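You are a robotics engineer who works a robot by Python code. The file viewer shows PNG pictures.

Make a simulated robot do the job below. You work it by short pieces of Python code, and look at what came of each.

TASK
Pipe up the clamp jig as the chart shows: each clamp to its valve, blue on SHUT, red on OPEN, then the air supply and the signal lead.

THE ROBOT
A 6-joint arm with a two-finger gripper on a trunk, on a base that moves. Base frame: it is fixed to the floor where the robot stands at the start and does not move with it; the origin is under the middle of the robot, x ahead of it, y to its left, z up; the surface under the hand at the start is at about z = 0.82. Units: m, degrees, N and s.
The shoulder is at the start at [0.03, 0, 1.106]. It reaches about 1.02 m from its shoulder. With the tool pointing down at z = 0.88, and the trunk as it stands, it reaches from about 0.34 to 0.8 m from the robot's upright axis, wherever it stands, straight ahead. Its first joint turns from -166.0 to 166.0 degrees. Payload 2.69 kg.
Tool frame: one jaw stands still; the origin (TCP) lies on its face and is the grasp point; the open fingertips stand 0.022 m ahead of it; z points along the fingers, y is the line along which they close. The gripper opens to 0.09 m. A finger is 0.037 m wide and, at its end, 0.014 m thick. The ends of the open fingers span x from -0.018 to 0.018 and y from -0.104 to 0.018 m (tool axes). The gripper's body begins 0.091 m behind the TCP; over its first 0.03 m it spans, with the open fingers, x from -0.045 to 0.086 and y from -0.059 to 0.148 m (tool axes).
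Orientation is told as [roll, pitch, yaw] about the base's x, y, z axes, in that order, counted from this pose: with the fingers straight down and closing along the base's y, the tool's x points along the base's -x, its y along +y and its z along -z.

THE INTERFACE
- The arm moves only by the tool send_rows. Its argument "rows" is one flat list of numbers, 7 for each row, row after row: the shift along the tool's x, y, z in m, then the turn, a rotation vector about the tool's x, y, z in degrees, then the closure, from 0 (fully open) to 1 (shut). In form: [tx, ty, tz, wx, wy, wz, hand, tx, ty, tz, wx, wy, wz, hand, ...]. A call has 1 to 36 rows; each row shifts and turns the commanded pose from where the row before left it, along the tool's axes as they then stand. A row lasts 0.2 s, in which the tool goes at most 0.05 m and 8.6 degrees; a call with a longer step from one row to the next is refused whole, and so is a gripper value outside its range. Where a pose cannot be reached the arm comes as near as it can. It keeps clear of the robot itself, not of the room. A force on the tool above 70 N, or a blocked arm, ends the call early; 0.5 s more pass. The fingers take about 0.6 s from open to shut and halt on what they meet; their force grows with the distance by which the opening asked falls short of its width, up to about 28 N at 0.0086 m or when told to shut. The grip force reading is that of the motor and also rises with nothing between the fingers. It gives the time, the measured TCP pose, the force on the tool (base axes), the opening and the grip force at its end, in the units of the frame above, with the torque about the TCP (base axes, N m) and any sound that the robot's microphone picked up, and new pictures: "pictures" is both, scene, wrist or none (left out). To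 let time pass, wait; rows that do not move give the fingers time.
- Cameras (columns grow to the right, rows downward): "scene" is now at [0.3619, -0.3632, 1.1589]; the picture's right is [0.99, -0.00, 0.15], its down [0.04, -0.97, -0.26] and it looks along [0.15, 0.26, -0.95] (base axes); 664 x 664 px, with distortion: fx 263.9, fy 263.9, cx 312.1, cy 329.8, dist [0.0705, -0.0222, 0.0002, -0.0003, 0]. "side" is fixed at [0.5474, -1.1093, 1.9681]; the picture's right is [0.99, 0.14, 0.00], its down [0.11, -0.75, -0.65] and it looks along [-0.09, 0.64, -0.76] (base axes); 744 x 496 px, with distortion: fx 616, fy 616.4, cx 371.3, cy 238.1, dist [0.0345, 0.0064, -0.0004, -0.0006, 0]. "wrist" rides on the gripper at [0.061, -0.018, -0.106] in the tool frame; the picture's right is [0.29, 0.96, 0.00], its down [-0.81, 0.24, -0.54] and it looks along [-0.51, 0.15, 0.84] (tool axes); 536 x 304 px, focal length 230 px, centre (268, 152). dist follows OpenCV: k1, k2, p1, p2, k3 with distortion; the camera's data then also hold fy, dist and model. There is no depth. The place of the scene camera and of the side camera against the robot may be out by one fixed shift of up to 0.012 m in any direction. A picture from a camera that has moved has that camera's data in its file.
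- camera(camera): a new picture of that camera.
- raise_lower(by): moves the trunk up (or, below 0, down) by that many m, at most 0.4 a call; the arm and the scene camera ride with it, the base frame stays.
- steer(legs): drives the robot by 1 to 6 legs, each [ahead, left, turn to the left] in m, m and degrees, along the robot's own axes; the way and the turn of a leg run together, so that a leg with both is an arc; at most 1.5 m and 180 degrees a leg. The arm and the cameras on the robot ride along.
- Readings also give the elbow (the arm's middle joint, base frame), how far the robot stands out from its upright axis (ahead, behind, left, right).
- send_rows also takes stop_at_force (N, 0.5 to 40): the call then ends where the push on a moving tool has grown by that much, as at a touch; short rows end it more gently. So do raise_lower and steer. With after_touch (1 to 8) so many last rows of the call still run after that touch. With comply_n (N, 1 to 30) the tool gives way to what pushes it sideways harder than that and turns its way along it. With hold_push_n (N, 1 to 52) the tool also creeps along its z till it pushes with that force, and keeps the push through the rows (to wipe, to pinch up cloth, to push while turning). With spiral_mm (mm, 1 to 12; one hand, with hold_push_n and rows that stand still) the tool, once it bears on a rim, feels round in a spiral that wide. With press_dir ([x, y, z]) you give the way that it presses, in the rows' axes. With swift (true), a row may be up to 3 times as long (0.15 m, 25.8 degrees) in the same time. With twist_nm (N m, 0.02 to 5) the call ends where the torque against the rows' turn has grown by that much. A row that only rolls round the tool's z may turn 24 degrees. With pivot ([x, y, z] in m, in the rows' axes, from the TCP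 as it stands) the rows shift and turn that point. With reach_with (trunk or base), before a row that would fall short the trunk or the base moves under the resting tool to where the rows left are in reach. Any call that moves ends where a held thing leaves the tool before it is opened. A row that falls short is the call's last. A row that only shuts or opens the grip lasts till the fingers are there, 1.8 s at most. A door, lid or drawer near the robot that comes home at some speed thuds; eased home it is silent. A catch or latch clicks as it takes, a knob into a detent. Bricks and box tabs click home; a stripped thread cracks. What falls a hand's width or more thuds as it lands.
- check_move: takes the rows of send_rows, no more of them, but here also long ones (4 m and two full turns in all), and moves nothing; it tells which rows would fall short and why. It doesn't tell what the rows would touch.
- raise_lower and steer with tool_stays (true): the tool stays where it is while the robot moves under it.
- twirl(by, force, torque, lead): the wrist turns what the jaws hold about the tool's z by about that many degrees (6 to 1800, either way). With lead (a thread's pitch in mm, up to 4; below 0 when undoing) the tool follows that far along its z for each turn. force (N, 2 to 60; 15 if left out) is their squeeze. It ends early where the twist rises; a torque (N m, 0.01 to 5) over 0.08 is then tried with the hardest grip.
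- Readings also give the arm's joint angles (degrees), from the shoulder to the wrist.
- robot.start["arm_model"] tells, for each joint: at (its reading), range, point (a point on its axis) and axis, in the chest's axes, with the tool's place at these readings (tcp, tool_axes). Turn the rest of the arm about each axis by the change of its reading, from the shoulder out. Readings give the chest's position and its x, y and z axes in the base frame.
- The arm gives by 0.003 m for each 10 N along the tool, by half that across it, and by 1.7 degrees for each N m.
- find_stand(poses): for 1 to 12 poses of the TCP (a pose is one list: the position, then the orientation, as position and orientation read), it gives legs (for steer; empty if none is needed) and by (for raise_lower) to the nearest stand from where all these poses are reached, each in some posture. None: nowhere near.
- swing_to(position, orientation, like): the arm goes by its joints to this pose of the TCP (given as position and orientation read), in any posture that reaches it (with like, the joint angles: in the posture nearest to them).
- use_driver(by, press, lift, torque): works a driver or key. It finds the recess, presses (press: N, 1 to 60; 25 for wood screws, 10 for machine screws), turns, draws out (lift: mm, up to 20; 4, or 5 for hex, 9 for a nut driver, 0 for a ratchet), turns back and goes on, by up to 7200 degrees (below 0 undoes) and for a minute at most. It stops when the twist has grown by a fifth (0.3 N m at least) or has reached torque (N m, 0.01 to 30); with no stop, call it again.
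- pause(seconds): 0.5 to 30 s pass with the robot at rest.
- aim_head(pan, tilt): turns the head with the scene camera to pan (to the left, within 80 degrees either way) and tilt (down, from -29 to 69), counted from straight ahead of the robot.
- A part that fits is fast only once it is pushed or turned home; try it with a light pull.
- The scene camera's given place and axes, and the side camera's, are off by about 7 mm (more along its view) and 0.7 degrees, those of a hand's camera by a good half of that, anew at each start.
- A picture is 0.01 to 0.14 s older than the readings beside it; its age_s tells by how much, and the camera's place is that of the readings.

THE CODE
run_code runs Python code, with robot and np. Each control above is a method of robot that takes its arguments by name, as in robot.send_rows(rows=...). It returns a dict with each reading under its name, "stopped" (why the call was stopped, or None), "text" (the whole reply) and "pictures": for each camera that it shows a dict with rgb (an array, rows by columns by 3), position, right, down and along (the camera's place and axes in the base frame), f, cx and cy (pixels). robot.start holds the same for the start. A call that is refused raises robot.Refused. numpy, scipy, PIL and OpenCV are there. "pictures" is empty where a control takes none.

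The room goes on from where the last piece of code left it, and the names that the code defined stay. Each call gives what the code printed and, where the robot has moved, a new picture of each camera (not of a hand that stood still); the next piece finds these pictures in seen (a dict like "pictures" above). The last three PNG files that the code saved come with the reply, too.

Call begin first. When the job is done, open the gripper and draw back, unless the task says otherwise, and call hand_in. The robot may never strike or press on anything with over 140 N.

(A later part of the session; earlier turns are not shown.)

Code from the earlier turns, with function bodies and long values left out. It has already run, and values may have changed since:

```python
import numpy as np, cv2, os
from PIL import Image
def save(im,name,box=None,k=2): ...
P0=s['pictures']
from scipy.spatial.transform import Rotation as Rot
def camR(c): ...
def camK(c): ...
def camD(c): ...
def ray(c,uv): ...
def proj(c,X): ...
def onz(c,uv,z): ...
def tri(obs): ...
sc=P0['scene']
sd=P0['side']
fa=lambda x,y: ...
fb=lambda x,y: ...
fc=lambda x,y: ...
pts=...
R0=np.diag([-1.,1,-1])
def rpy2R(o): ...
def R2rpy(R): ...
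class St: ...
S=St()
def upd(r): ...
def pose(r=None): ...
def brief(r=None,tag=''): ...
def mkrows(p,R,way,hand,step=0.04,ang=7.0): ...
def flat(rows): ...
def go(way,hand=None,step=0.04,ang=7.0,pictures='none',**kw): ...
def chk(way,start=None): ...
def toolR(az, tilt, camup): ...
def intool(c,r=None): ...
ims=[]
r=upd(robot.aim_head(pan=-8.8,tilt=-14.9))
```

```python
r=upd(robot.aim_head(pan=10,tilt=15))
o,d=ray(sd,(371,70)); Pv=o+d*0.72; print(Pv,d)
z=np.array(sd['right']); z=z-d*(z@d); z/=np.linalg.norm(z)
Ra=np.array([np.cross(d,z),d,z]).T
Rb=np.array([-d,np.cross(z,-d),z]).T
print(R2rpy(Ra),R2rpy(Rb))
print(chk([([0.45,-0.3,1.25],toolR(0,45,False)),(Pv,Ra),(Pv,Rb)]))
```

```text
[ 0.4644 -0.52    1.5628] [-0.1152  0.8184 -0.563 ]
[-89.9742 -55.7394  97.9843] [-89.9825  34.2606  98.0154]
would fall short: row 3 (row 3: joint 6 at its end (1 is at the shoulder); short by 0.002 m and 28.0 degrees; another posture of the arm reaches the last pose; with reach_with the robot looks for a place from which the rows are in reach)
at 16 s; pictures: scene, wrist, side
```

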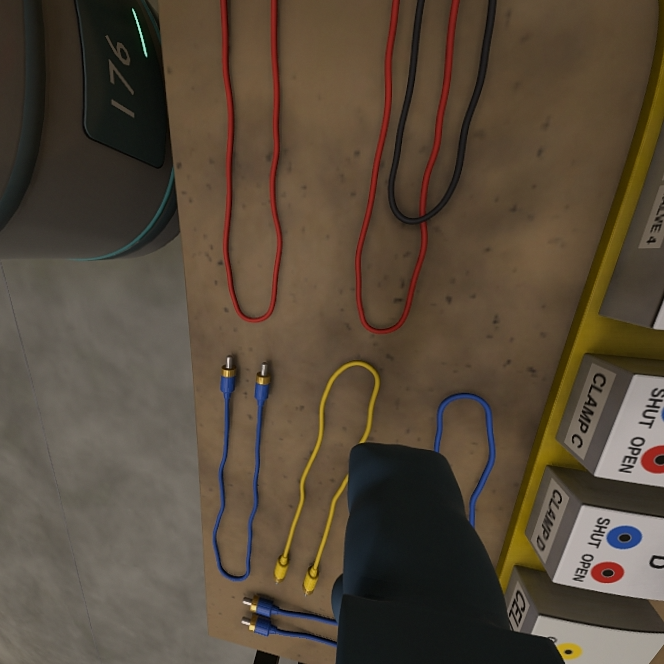

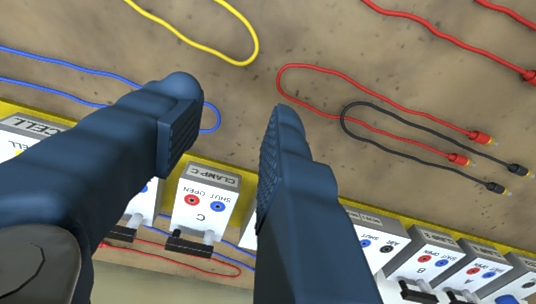

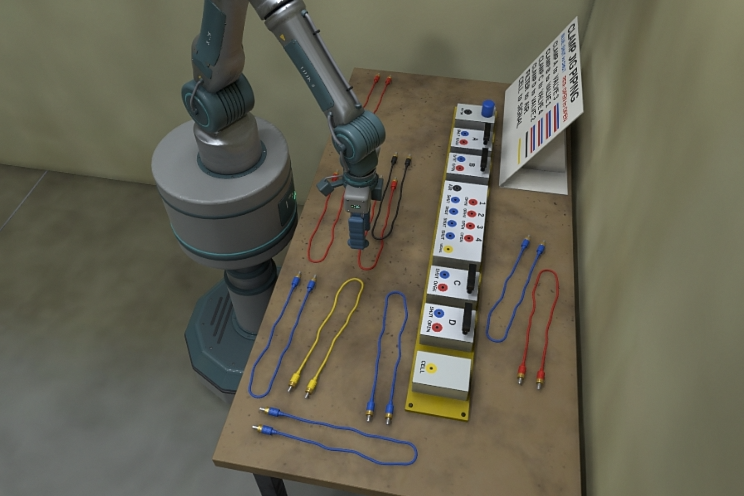

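```python
AM=robot.start['arm_model']
JI=[0,1,3,4,5,6]
qa=np.array(AM['at'])[JI]; JP=np.array(AM['point'])[JI]; JA=np.array(AM['axis'])[JI]; JA/=np.linalg.norm(JA,axis=1)[:,None]; JR=np.array(AM['range'])[JI]
T0=np.array(AM['tool_axes']).T; u,_,vt=np.linalg.svd(T0); T0=u@vt
def rod(a,t):
    K=np.array([[0,-a[2],a[1]],[a[2],0,-a[0]],[-a[1],a[0],0]]); return np.eye(3)+np.sin(t)*K+(1-np.cos(t))*K@K
def chest(r=None):
    r=r or S.r
    C=np.array(r['chest axes']).T; u,_,vt=np.linalg.svd(C); return np.array(r['chest position']),u@vt
def fk(q,ch=None,full=False):
    t,R=ch or chest(); pts=[];ax=[]
    for i in range(6):
        pts.append(R@JP[i]+t); ax.append(R@JA[i])
        Q=rod(JA[i],np.radians(q[i]-qa[i])); t=t+R@(JP[i]-Q@JP[i]); R=R@Q
    p=R@np.array(AM['tcp'])+t
    return (p,R@T0,np.array(pts),np.array(ax)) if full else (p,R@T0)
def ik(p,R,q0,ch=None,it=60):
    q=np.array(q0,float); ch=ch or chest()
    for k in range(it):
        a,B,pts,ax=fk(q,ch,True)
        e=np.r_[p-a,0.3*Rot.from_matrix(R@B.T).as_rotvec()]
        if np.linalg.norm(e)<1e-5: break
        J=np.vstack([np.cross(ax,a-pts).T,0.3*ax.T])
        dq=np.degrees(J.T@np.linalg.solve(J@J.T+1e-5*np.eye(6),e)); q+=dq*min(1,15/np.abs(dq).max())
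    return q,np.linalg.norm(e)
def qnow(): return np.array(S.r['joint angles'])[JI]
def simpath(way,q=None,start=None,ch=None):
    q=qnow() if q is None else q
    p,R=start or pose(); worst=1e9; emax=0; jump=0; qs=[]
    for p1,R1 in way:
        p1=np.array(p1,float); rv=Rot.from_matrix(R.T@R1).as_rotvec()
        n=max(1,int(np.ceil(max(np.linalg.norm(p1-p)/0.02,np.degrees(np.linalg.norm(rv))/4))))
        for i in range(1,n+1):
            q2,e=ik(p+(p1-p)*i/n,R@Rot.from_rotvec(rv*i/n).as_matrix(),q,ch,20); jump=max(jump,np.abs(q2-q).max()); q=q2
            worst=min(worst,np.min(np.minimum(q-JR[:,0],JR[:,1]-q))); emax=max(emax,e)
        qs.append(q.round(0)); p,R=p1,R1
    return dict(margin=round(worst,1),err=round(emax,4),jump=round(jump,1),qs=qs)
print(fk(qnow()),pose())
Rb=np.array([d,np.cross(z,d),z]).T
w=[([0.45,-0.3,1.25],toolR(0,45,False)),(Pv,Ra),(Pv,Rb)]
print(simpath(w)); print(chk(w))
```

```text
(array([ 0.3965, -0.2457,  1.0008]), array([[-1.    ,  0.0025,  0.0041],
       [ 0.0025,  1.    , -0.0012],
       [-0.0041, -0.0012, -1.    ]])) (array([ 0.3985, -0.2499,  0.9986]), array([[-1.    ,  0.0017,  0.0017],
       [ 0.0017,  1.    ,  0.0017],
       [-0.0017,  0.0017, -1.    ]]))
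{'margin': np.float64(28.0), 'err': np.float64(0.0), 'jump': np.float64(6.9), 'qs': [array([ 50.,  -1., 112.,  47.,  48., -76.]), array([  70.,   30.,   48.,   87.,   79., -111.]), array([ 70.,  30.,  48.,  87.,  79., -21.])]}
every row is in reach
at 16 s; pictures: scene, wrist, side
```

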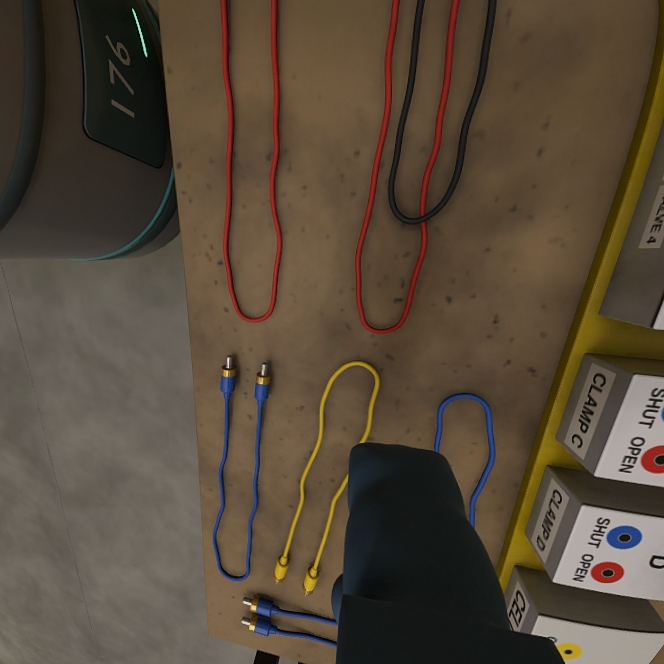

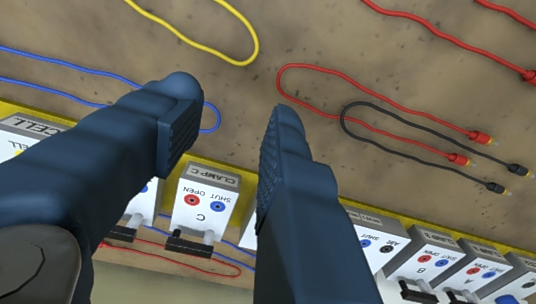

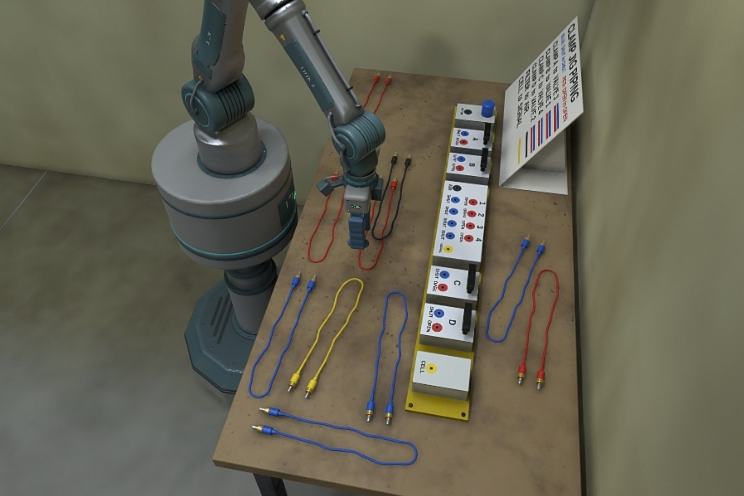

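```python
def cam(n): return robot.camera(camera=n)['pictures'][n]
def gridview(c,ax,name,k=5):
    p,R=pose(); uv0=proj(c,p)[0]; x0,y0=int(uv0[0]-240),max(0,int(uv0[1]-110))
    im=cv2.resize(c['rgb'][y0:y0+240,x0:x0+290],None,fx=k,fy=k,interpolation=cv2.INTER_CUBIC)
    for a in np.arange(-0.06,0.16,0.01):
        for b in np.arange(-0.25,0.031,0.01):
            v=np.zeros(3);v[ax]=a;v[2]=b
            u=(proj(c,p+R@v)[0]-[x0,y0]+.5)*k
            cv2.circle(im,(int(u[0]),int(u[1])),4 if abs(a)<1e-6 and abs(b)<1e-6 else 1,(255,255,0),-1)
    Image.fromarray(im).save(name)
r=go(w[:2],hand=1-0.015/0.09); brief(); gridview(cam('side'),0,'a.png')
r=go(w[2:]); brief(); gridview(cam('side'),1,'b.png')
```

```text
t 20.2 p [0.4675, -0.517, 1.5666] o [-89.5, -55.3, 98.0] F [-0.1, 0.2, 0.2] w 0.0151 g 0.1 q [69.9, 28.2, 0.0, 48.2, 87.0, 78.6, -110.8] 
   >> joints allow a turn about the tool's z of: [280.0, -60.0]
 t 23.9 p [0.462, -0.5194, 1.5611] o [89.9, -33.8, -82.2] F [0.0, 0.0, 0.0] w 0.0151 g 0.2 q [70.4, 27.6, 0.0, 50.4, 87.5, 78.4, -21.8] 
   >> joints allow a turn about the tool's z of: [190.0, -150.0]
at 24 s; pictures: scene, wrist, side, a.png, b.png
```

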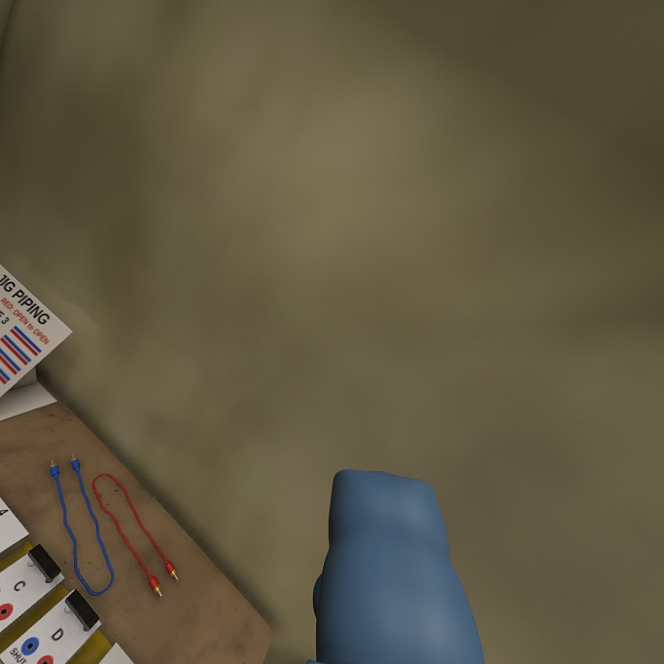

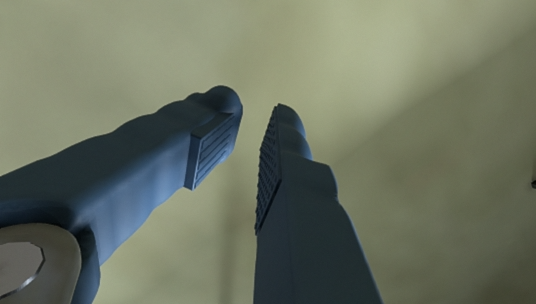

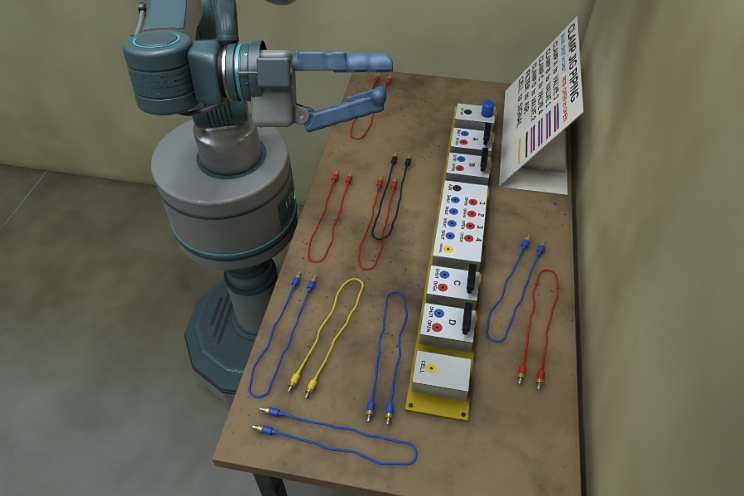

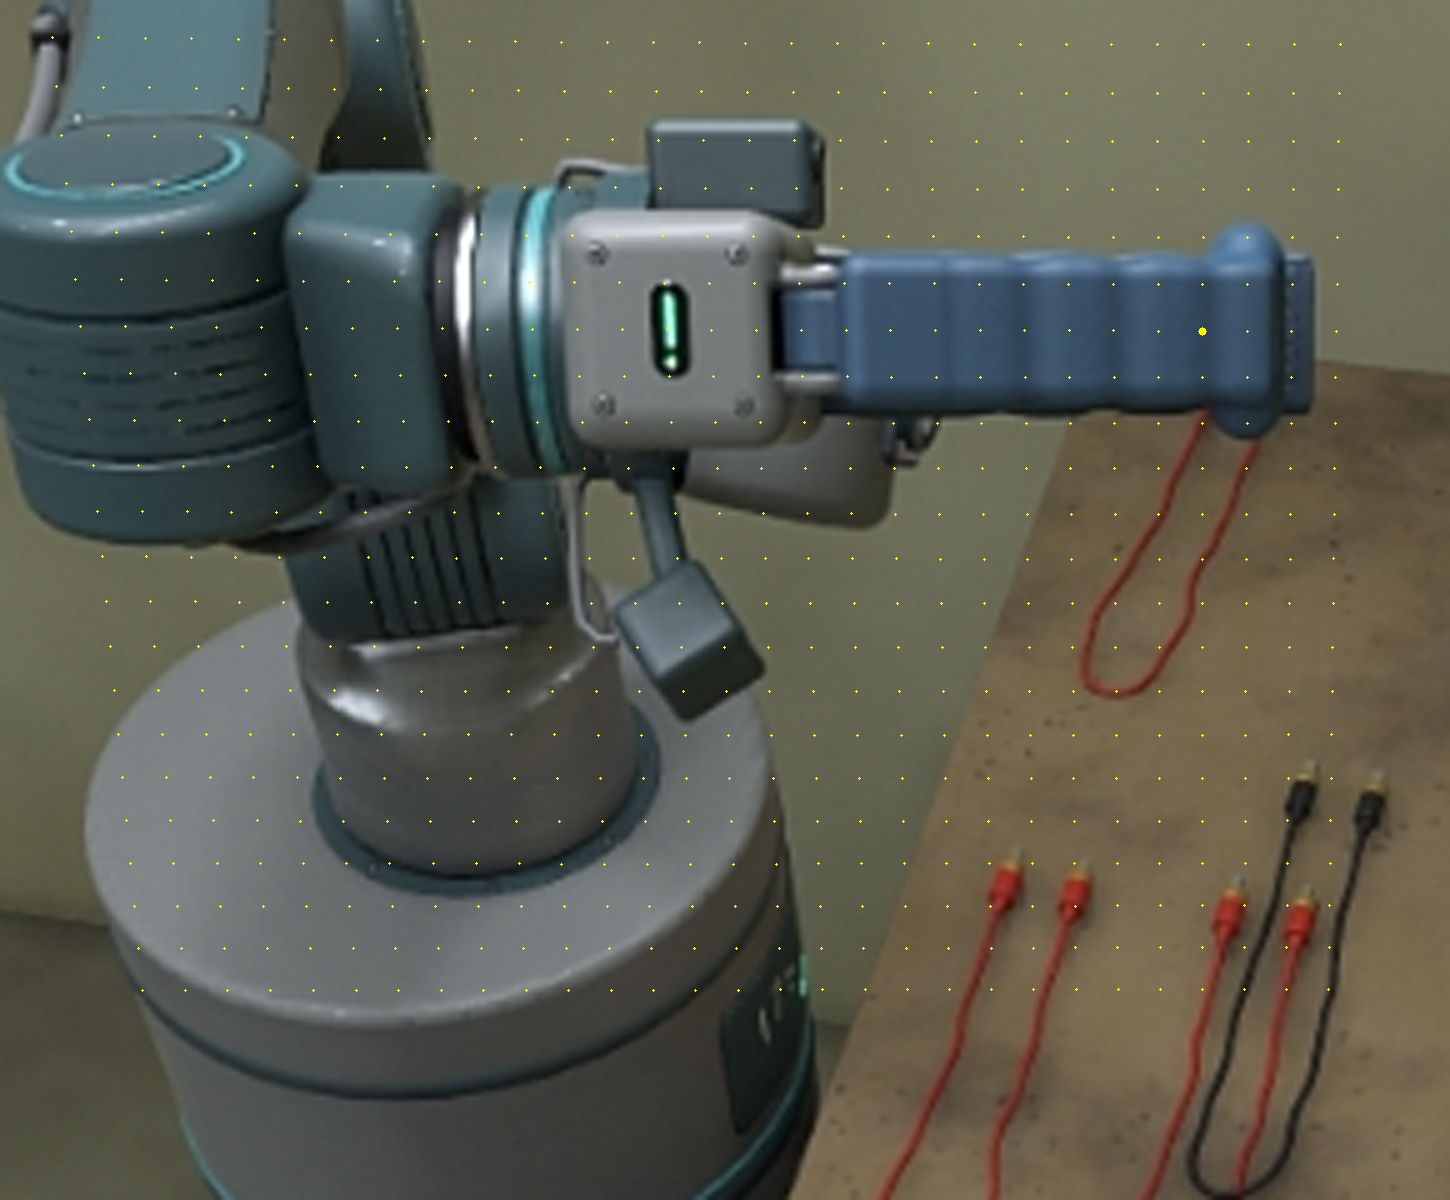

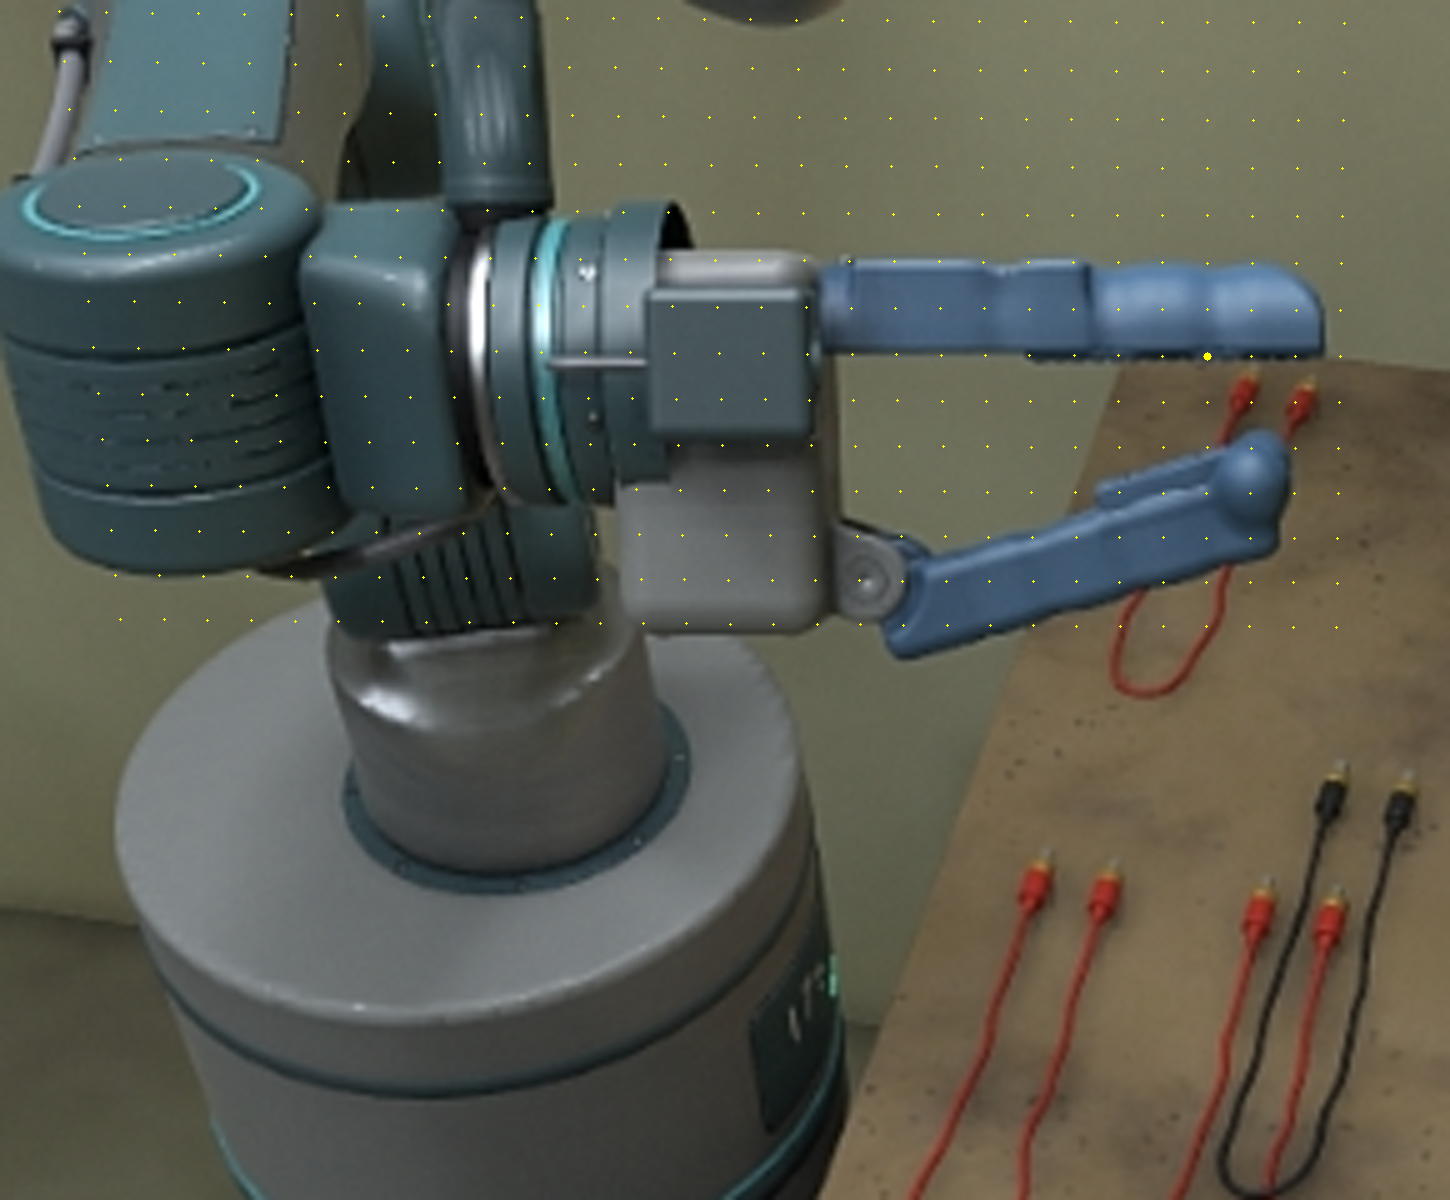

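```python
o,d2=ray(sd,(420,250)); Pv2=o+d2*0.80
z2=np.array(sd['right']); z2=z2-d2*(z2@d2); z2/=np.linalg.norm(z2)
Rb2=np.array([d2,np.cross(z2,d2),z2]).T
print(Pv2,simpath([(Pv2,Rb2)]))
r=go([(Pv2,Rb2)]); brief(); print(R2rpy(Rb2))
r=upd(robot.pause(seconds=1)); brief()
def gridview2(c,ax,k=3):
    p,R=pose(); uv0=proj(c,p)[0]; x0,y0=int(uv0[0]-230),max(0,int(uv0[1]-170))
    im=cv2.resize(c['rgb'][y0:y0+240,x0:x0+270],None,fx=k,fy=k,interpolation=cv2.INTER_CUBIC)
    for a in np.arange(-0.06,0.2,0.02):
        for b in np.arange(-0.24,0.031,0.02):
            v=np.zeros(3);v[ax]=a;v[2]=b
            u=(proj(c,p+R@v)[0]-[x0,y0]+.5)*k
            cv2.circle(im,(int(u[0]),int(u[1])),4 if abs(a)<1e-6 and abs(b)<1e-6 else 2,(255,255,0),-1)
    return im
ims=[]
for pan,tilt in [(10,15),(0,-29),(0,45),(80,20)]:
    upd(robot.aim_head(pan=pan,tilt=tilt)); ims.append(gridview2(cam('side'),1))
save(np.vstack([np.hstack(ims[:2]),np.hstack(ims[2:])]),'a.png',None,1)
upd(robot.aim_head(pan=10,tilt=15)); brief()
```

```text
[ 0.5395 -0.599   1.352 ] {'margin': np.float64(37.4), 'err': np.float64(0.0), 'jump': np.float64(4.1), 'qs': [array([ 66.,  43.,  60.,  98.,  73., -65.])]}
 t 26.2 p [0.5423, -0.6001, 1.3504] o [95.7, -50.4, -89.2] F [0.1, -0.2, 0.5] w 0.0151 g 0.0 q [66.1, 42.2, 0.0, 60.2, 97.9, 72.7, -65.0] 
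   >> joints allow a turn about the tool's z of: [230.0, -100.0]
[ 95.4737 -50.3625 -89.1088]
 t 27.2 p [0.5422, -0.6001, 1.3502] o [95.7, -50.4, -89.2] F [0.3, -0.8, 0.0] w 0.0151 g 0.0 q [66.1, 42.2, 0.0, 60.3, 98.0, 72.7, -65.1] 
   >> mean force: [0.12, 0.01, 0.04]
 t 35.3 p [0.5422, -0.6001, 1.3502] o [95.7, -50.4, -89.2] F [0.9, 0.5, -0.4] w 0.0151 g 0.0 q [66.1, 42.2, 0.0, 60.3, 98.0, 72.7, -65.1]
at 35 s; pictures: scene, wrist, side, a.png
```

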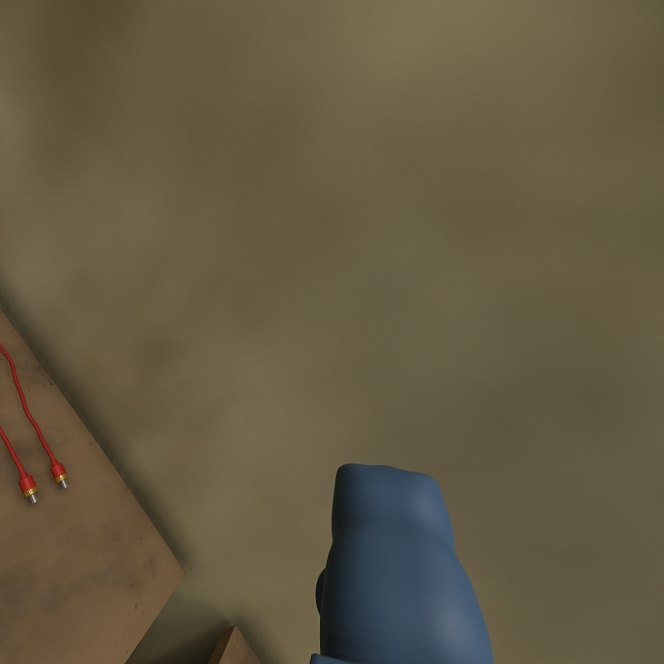

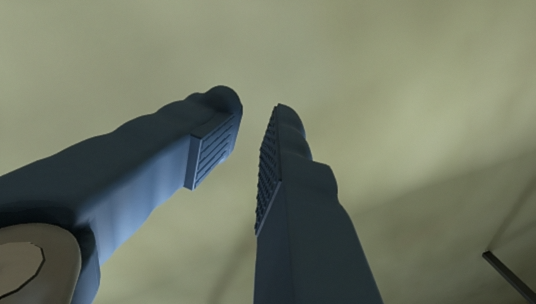

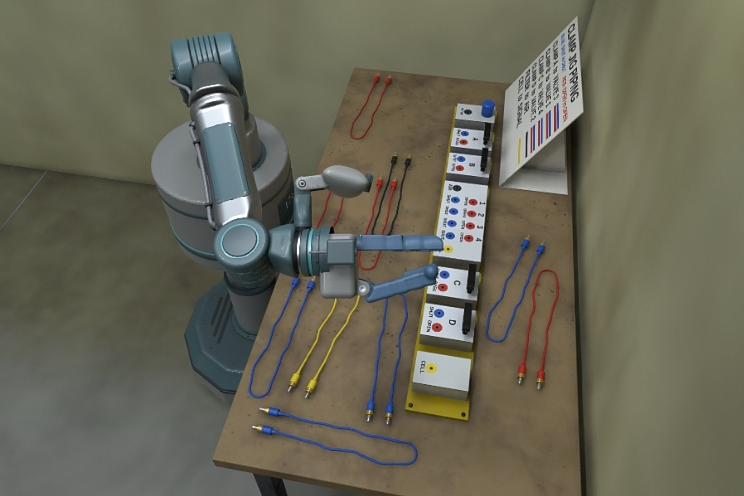

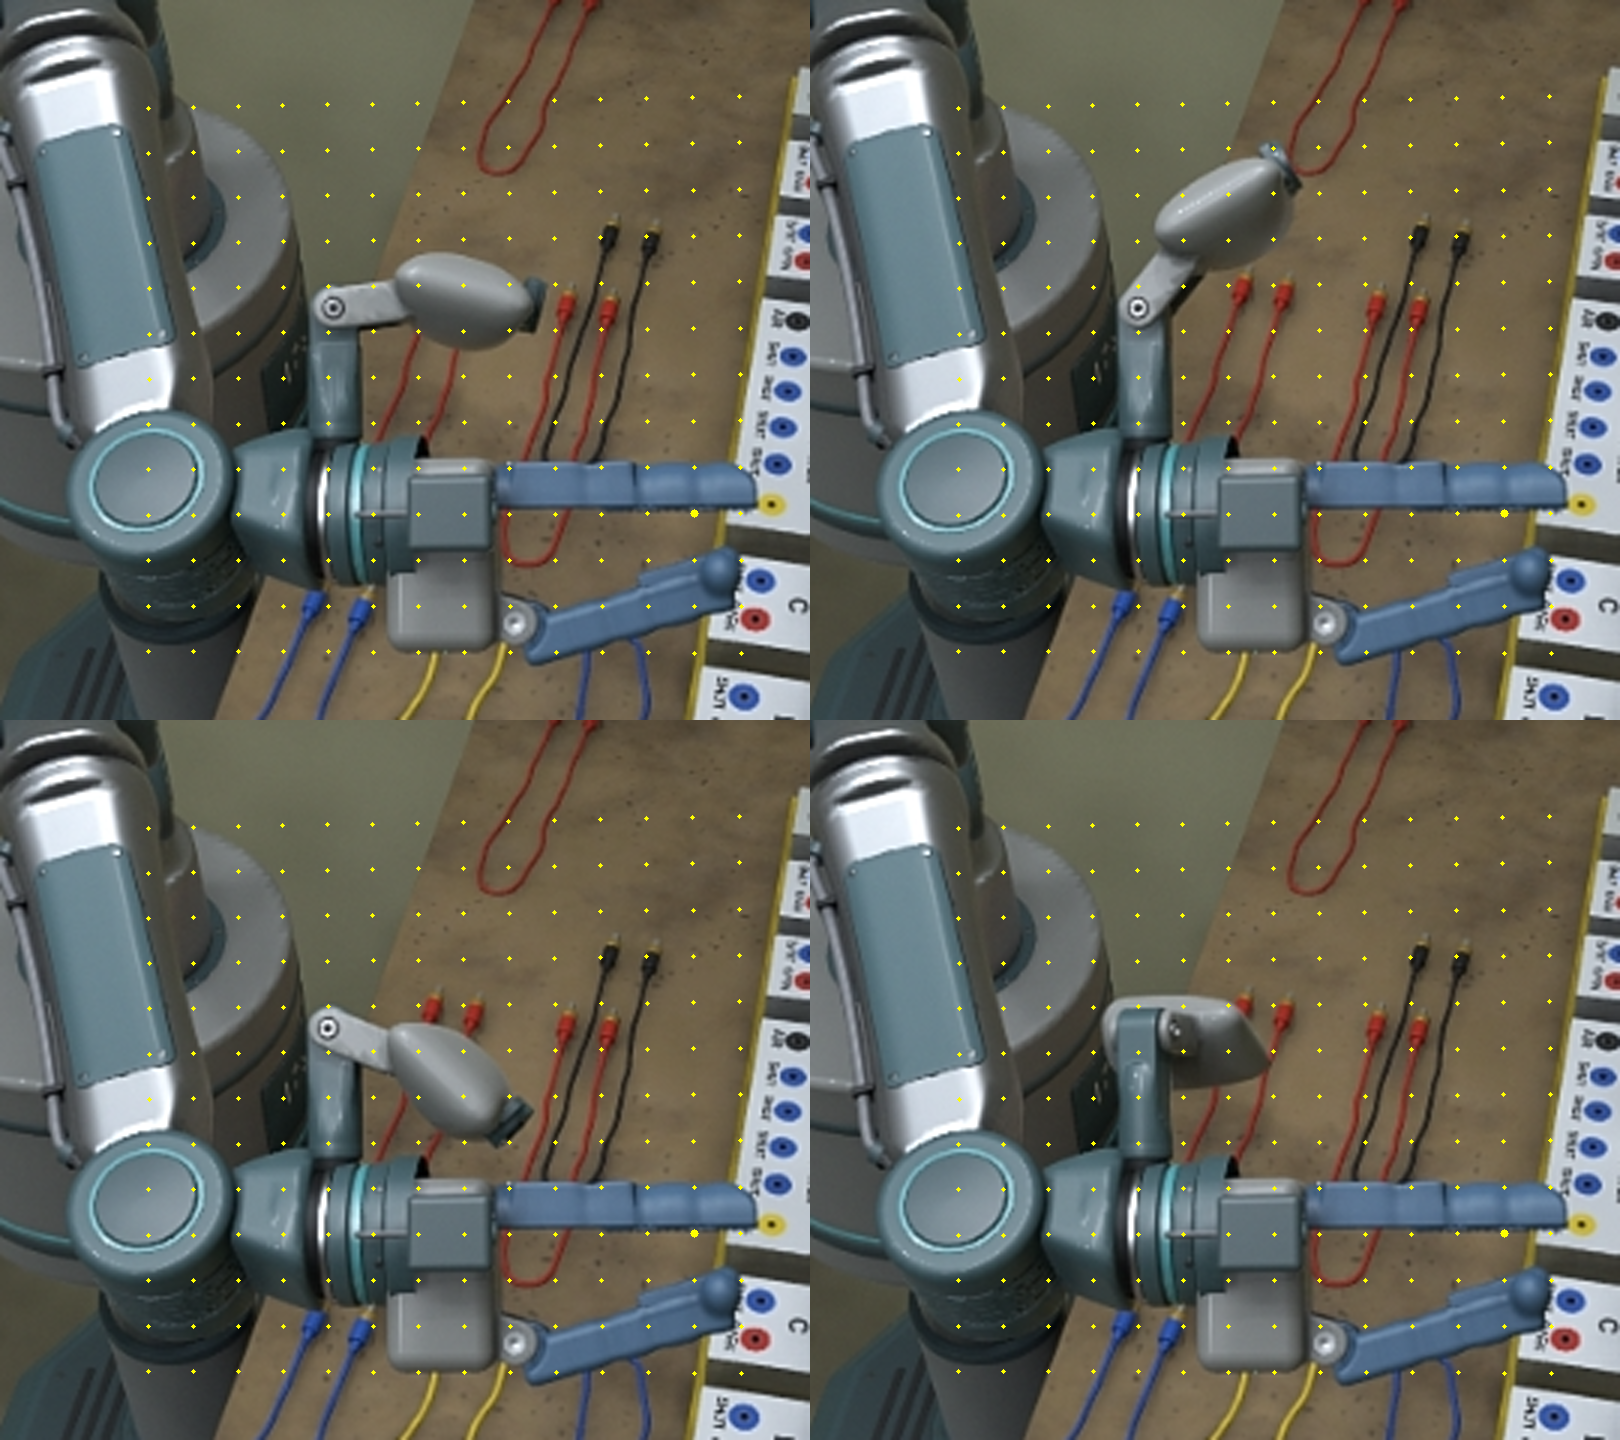

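```python
def perr(p,R):
    a,B=pose(); return (np.array(p)-a)*1000, np.degrees(Rot.from_matrix(R@B.T).as_rotvec())
Rv=toolR(0,0,False)
w=[([0.5,-0.45,1.2],toolR(0,30,False)),([0.52,-0.35,1.0],Rv)]
print(simpath(w))
r=go(w,hand=0.5); brief(); print(perr(*w[-1]))
r=upd(robot.send_rows(rows=[0,0,0,0,0,0,0.5]*2)); print('zero',perr(*w[-1]))
for i in range(3):
    r=go(w[-1:]); print(perr(*w[-1]),r['clock'],r['chest position'])
for i in range(3):
    r=upd(robot.send_rows(rows=[0,0.001,0,0,0,0,0.5])); print('y+1',perr(*w[-1]))
for i in range(3):
    r=upd(robot.send_rows(rows=[0.001,0,0,0,0,0,0.5])); print('x-1',perr(*w[-1]))
for i in range(3):
    r=upd(robot.send_rows(rows=[0,0,-0.001,0,0,0,0.5])); print('z+1',perr(*w[-1]))
```

```text
{'margin': np.float64(42.3), 'err': np.float64(0.0), 'jump': np.float64(4.2), 'qs': [array([ 52.,  24.,  81.,  27.,  59., -63.]), array([ 36.,  36.,  88.,  -0.,  56., -36.])]}
 t 39.2 p [0.5194, -0.3521, 1.0023] o [-0.2, 0.2, -0.3] F [-0.5, -0.5, -0.2] w 0.0454 g 0.0 q [35.7, 34.9, 0.0, 88.7, -0.3, 56.3, -35.2] 
   >> joints allow a turn about the tool's z of: [200.0, -130.0]
(array([ 0.6,  2.1, -2.3]), array([ 0.1995, -0.2005,  0.2997]))
zero (array([ 0.4,  2.3, -2. ]), array([ 0.1997, -0.1005,  0.2998]))
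(array([ 1.8, -0.6,  1.3]), array([ 0.1995,  0.3003, -0.1995])) 40.1 [0.0029, -0.0026, 1.1051]
(array([-1.9,  0.3, -0.5]), array([-0.4996, -0.2009, -0.1991])) 40.6 [0.0032, -0.0028, 1.1051]
(array([-0.4, -0.9, -0.7]), array([0.3001, 0.0997, 0.1003])) 41.3 [0.0028, -0.0026, 1.1051]
y+1 (array([-0.1, -2.2,  0.2]), array([ 0.3   , -0.0003,  0.1   ]))
y+1 (array([-0.1, -3.2, -0.4]), array([ 0.3   , -0.0003,  0.1   ]))
y+1 (array([-0.1, -3.7, -0.6]), array([ 0.2   , -0.0002,  0.1   ]))
x-1 (array([-0.1, -3.6, -0.6]), array([ 0.3   , -0.0003,  0.1   ]))
x-1 (array([ 1.6, -4.4, -0.2]), array([0.3001, 0.0997, 0.1003]))
x-1 (array([ 1.6, -4.4, -0.2]), array([ 0.2   , -0.0002,  0.1   ]))
z+1 (array([ 2.1, -4.5,  0.1]), array([ 0.2   , -0.0002,  0.1   ]))
z+1 (array([ 1.8, -5.2, -2.3]), array([ 0.2   , -0.0002,  0.1   ]))
z+1 (array([ 2.1, -4.8, -3.6]), array([ 0.2   , -0.0002,  0.1   ]))
at 46 s; pictures: scene, wrist, side
```

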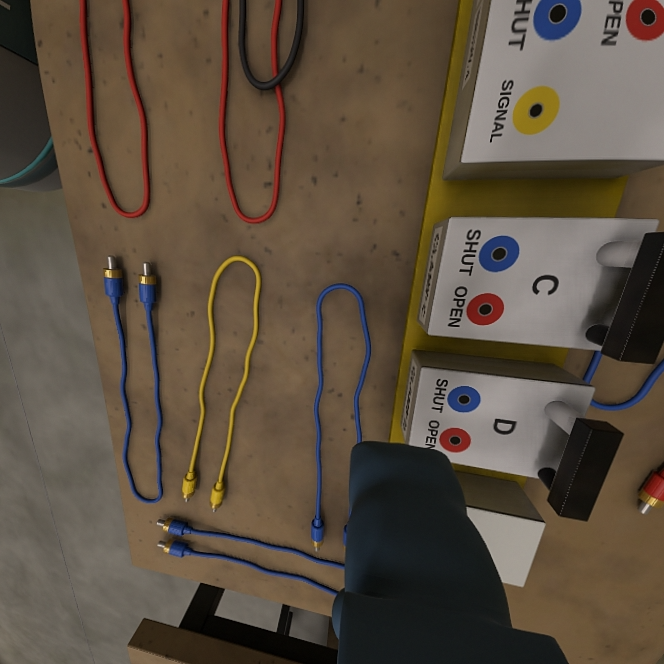

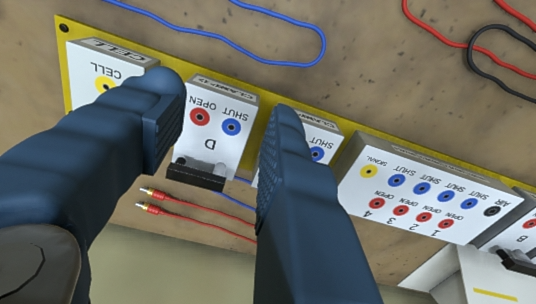

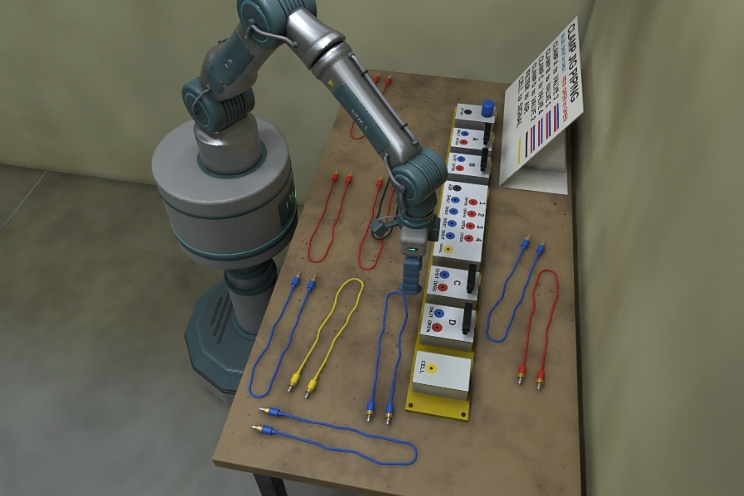

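```python
S.cmd=pose()
def go(way,hand=None,step=0.04,ang=7.0,pictures='none',tail=0,**kw):
    if hand is not None: S.hand=hand
    p,R=S.cmd
    rows=mkrows(p,R,way,S.hand,step,ang)+[[0]*6+[S.hand]]*tail
    while rows:
        r=upd(robot.send_rows(rows=flat(rows[:36]),pictures=pictures if len(rows)<=36 else 'none',**kw)); rows=rows[36:]
        if r['stopped']: break
    S.cmd=(np.array(way[-1][0],float),way[-1][1])
    e=perr(*S.cmd)
    if r['stopped'] or np.linalg.norm(e[0])>8: S.cmd=pose()
    return r
def chk(way,start=None):
    p,R=start or S.cmd
    return robot.check_move(rows=flat(mkrows(p,R,way,S.hand,10,170)))['text']
SUR=[]
def snap(side=False):
    r=upd(robot.send_rows(rows=[0]*6+[S.hand]+[0]*6+[S.hand],pictures='both'))
    d=dict(r={k:v for k,v in r.items() if k!='pictures'},**r['pictures'])
    if side: d['side']=cam('side')
    return d
poses=[([0.56,-0.5,1.0],toolR(-30,0,False)),([0.56,-0.45,0.99],toolR(0,40,False)),([0.55,-0.35,1.0],toolR(40,10,False)),([0.57,-0.25,0.99],toolR(0,45,False)),
([0.58,-0.2,0.99],toolR(-40,15,False)),([0.58,-0.12,1.0],toolR(0,0,False)),([0.57,-0.1,0.98],toolR(30,35,False)),([0.58,-0.05,0.98],toolR(0,45,False)),([0.58,0.0,0.99],toolR(-45,30,False)),
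([0.55,0.05,1.08],toolR(0,0,False)),([0.55,0.12,0.99],toolR(0,40,False)),([0.55,0.15,1.0],toolR(40,10,False)),([0.54,0.25,1.0],toolR(-25,30,False)),([0.52,0.3,1.0],toolR(20,40,False)),([0.45,0.35,1.05],toolR(0,0,False)),([0.45,0.22,1.1],toolR(0,35,False))]
print(simpath(poses))
errs=[]
for P in poses:
    r=go([P],hand=0.0); d=snap(True); SUR.append(d); errs.append(np.r_[perr(*P)]); 
    if r['stopped']: brief(r); break
print(np.array(errs).round(1))
save(np.vstack([np.hstack([SUR[i*4+j]['wrist']['rgb'] for j in range(4)]) for i in range(4)]),'a.png',None,0.9)
```

```text
{'margin': np.float64(-219.0), 'err': np.float64(0.0), 'jump': np.float64(46.2), 'qs': [array([ 43.,  56.,  50.,   0.,  74., -13.]), array([ 50.,  39.,  94.,  60.,  35., -98.]), array([ 38.,  38.,  85.,  12.,  56., -84.]), array([  34.,   26.,  122.,  106.,   24., -133.]), array([ 18.,  28., 105., -10.,  34.,  30.]), array([ 12.,  31.,  97.,   0.,  53., -12.]), array([  22.,   25.,  120.,   68.,   29., -111.]), array([   7.,   22.,  133.,  164.,   20., -170.]), array([ -10.,   24.,  116.,  309.,   32., -262.]), array([  -5.,   20.,  100.,  360.,   60., -355.]), array([ -18.,   18.,  132.,  233.,   15., -218.]), array([ -14.,   24.,  109.,  367.,   38., -391.]), array([ -37.,   26.,  110.,  314.,   38., -262.]), array([ -36.,   21.,  125.,  244.,   11., -232.]), array([ -40.,   25.,   97.,  360.,   58., -320.]), array([ -38.,    1.,  130.,  312.,   29., -284.])]}
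[[  2.5   0.4   2.    0.1  -0.1   0.3]
 [  0.9   1.5   0.4  -0.3   0.    0. ]
 [  1.1   1.1   1.1   0.1  -0.1   0.1]
 [ -0.3   1.   -0.4  -0.1  -0.   -0.2]
 [  0.4  -0.8  -1.4  -0.1  -0.1   0.1]
 [ -0.3  -0.5   0.5   0.    0.    0.2]
 [ -0.1   0.2   0.7  -0.2  -0.3   0.1]
 [  0.1  -0.1   0.5  -0.2  -0.1  -0. ]
 [  0.7  50.8  10.6   5.5  14.1 -44.3]
 [-24.8  80.9  81.6  -0.3  36.7   0.5]
 [-19.5 123.9  -8.6  -0.7  -3.   -0.1]
 [-20.3 147.1   2.9  -9.5  24.7  37.9]
 [-30.  244.6   2.    0.9   5.8 -26. ]
 [-47.3 276.3   1.1   0.2  -4.3  17.5]
 [-46.7 136.3  23.7   1.   16.8  -0.7]
 [ -0.5  -0.4   2.2   0.3  -0.5  -0.4]]
at 77 s; pictures: scene, wrist, side, a.png
```

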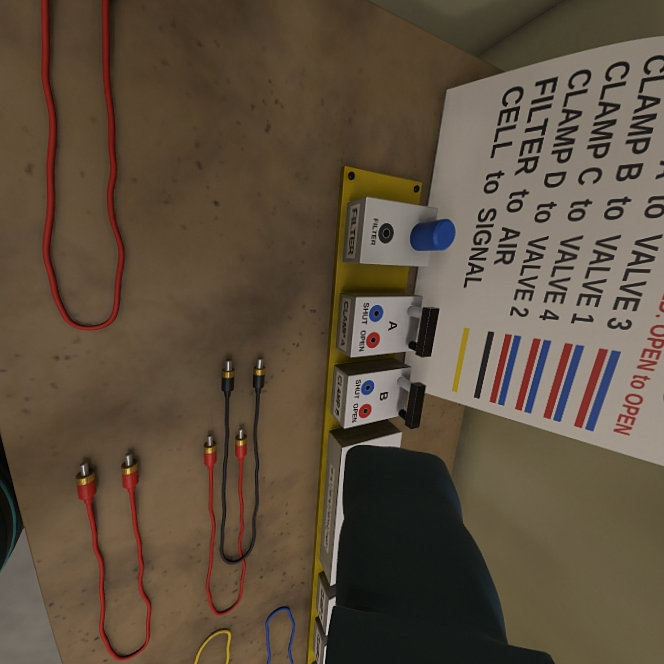

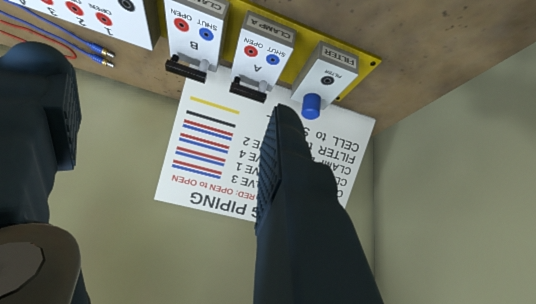

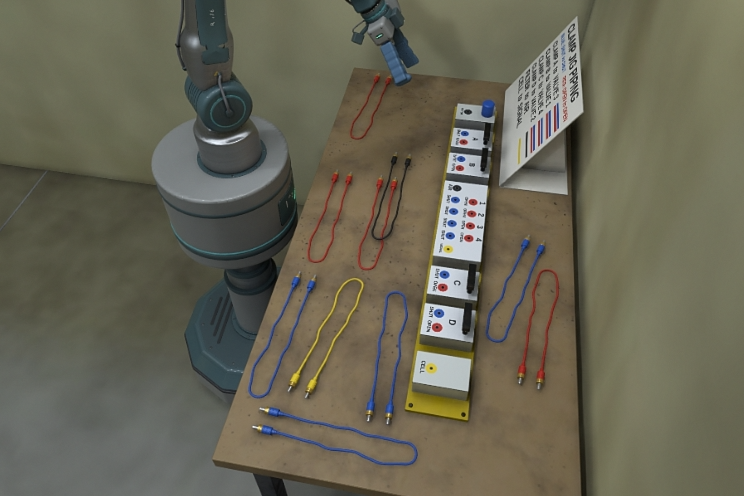

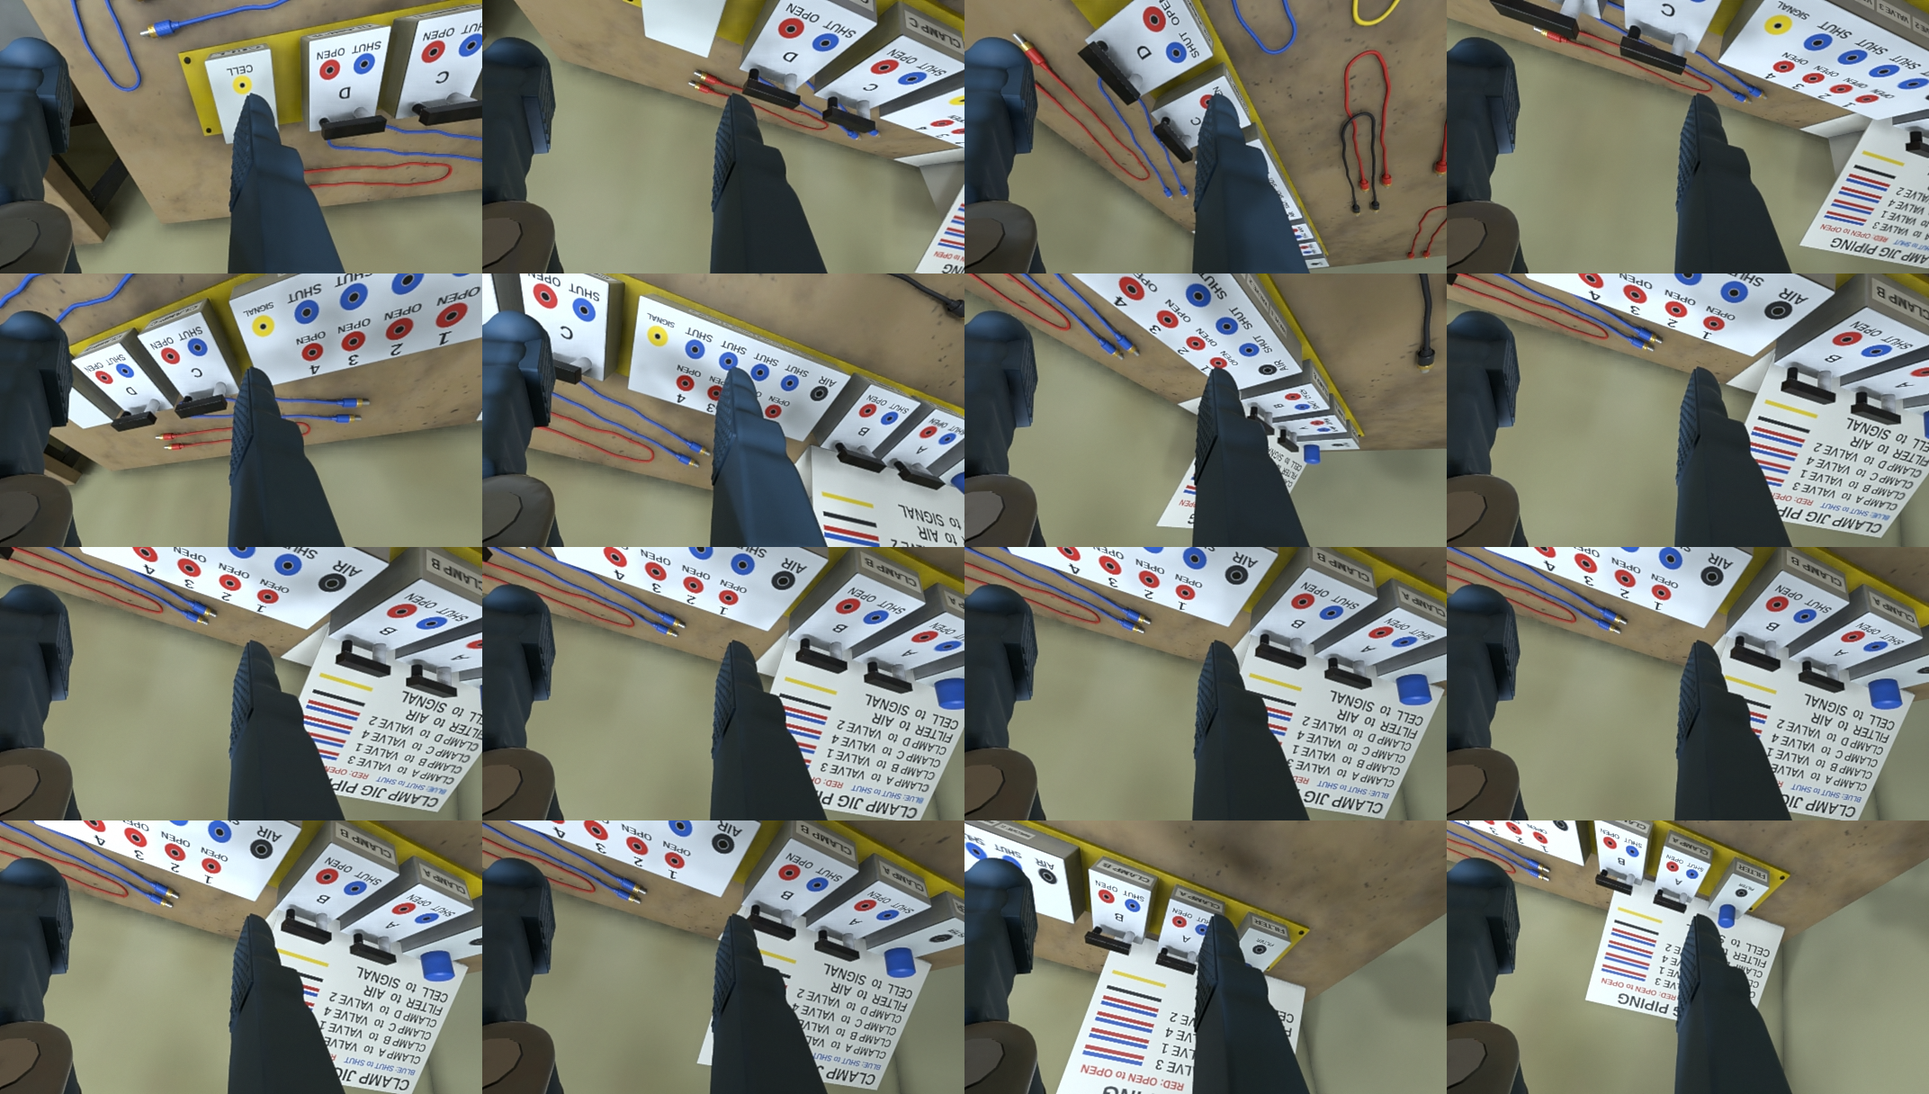

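```python
SN=['FIL','As','Ao','Bs','Bo','AIR','s1','s2','s3','s4','SIG','o1','o2','o3','o4','Cs','Co','Ds','Do','CELL']
SK={k:tri([(sd,pts[k][0]),(sc,pts[k][1])])[0] for k in SN}
COL={k:('k' if k in('FIL','AIR') else 'y' if k in('SIG','CELL') else 'b' if 's' in k else 'r') for k in SN}
def rect(c,ctr,half,res,z=None):
    hx,hy=(half,half) if np.isscalar(half) else half
    xs=np.arange(-hx,hx+1e-9,res); ys=np.arange(hy,-hy-1e-9,-res)
    X,Y=np.meshgrid(xs+ctr[0],ys+ctr[1]); P=np.c_[X.ravel(),Y.ravel(),np.full(X.size,ctr[2] if z is None else z)]
    Yc=(P-np.array(c['position']))@camR(c).T
    x=Yc[:,0]/Yc[:,2];y=Yc[:,1]/Yc[:,2];k1,k2,p1,p2,k3=camD(c);r2=x*x+y*y;g=1+k1*r2+k2*r2*r2
    u=c['f']*(x*g+2*p1*x*y+p2*(r2+2*x*x))+c['cx'];v=c.get('fy',c['f'])*(y*g+p1*(r2+2*y*y)+2*p2*x*y)+c['cy']
    bad=(Yc[:,2]<0.01)|(r2>3.2);u[bad]=-99
    return cv2.remap(c['rgb'],u.reshape(X.shape).astype('f4'),v.reshape(X.shape).astype('f4'),cv2.INTER_CUBIC)
ims=[np.hstack([rect(SUR[i][n],[0.62,-0.07,0.86],(0.06,0.13),0.0004) for i in (3,4,5,6,7)]) for n in('wrist','scene')]
save(np.vstack(ims),'a.png',None,1)
```

```text
at 77 s; pictures: a.png
```

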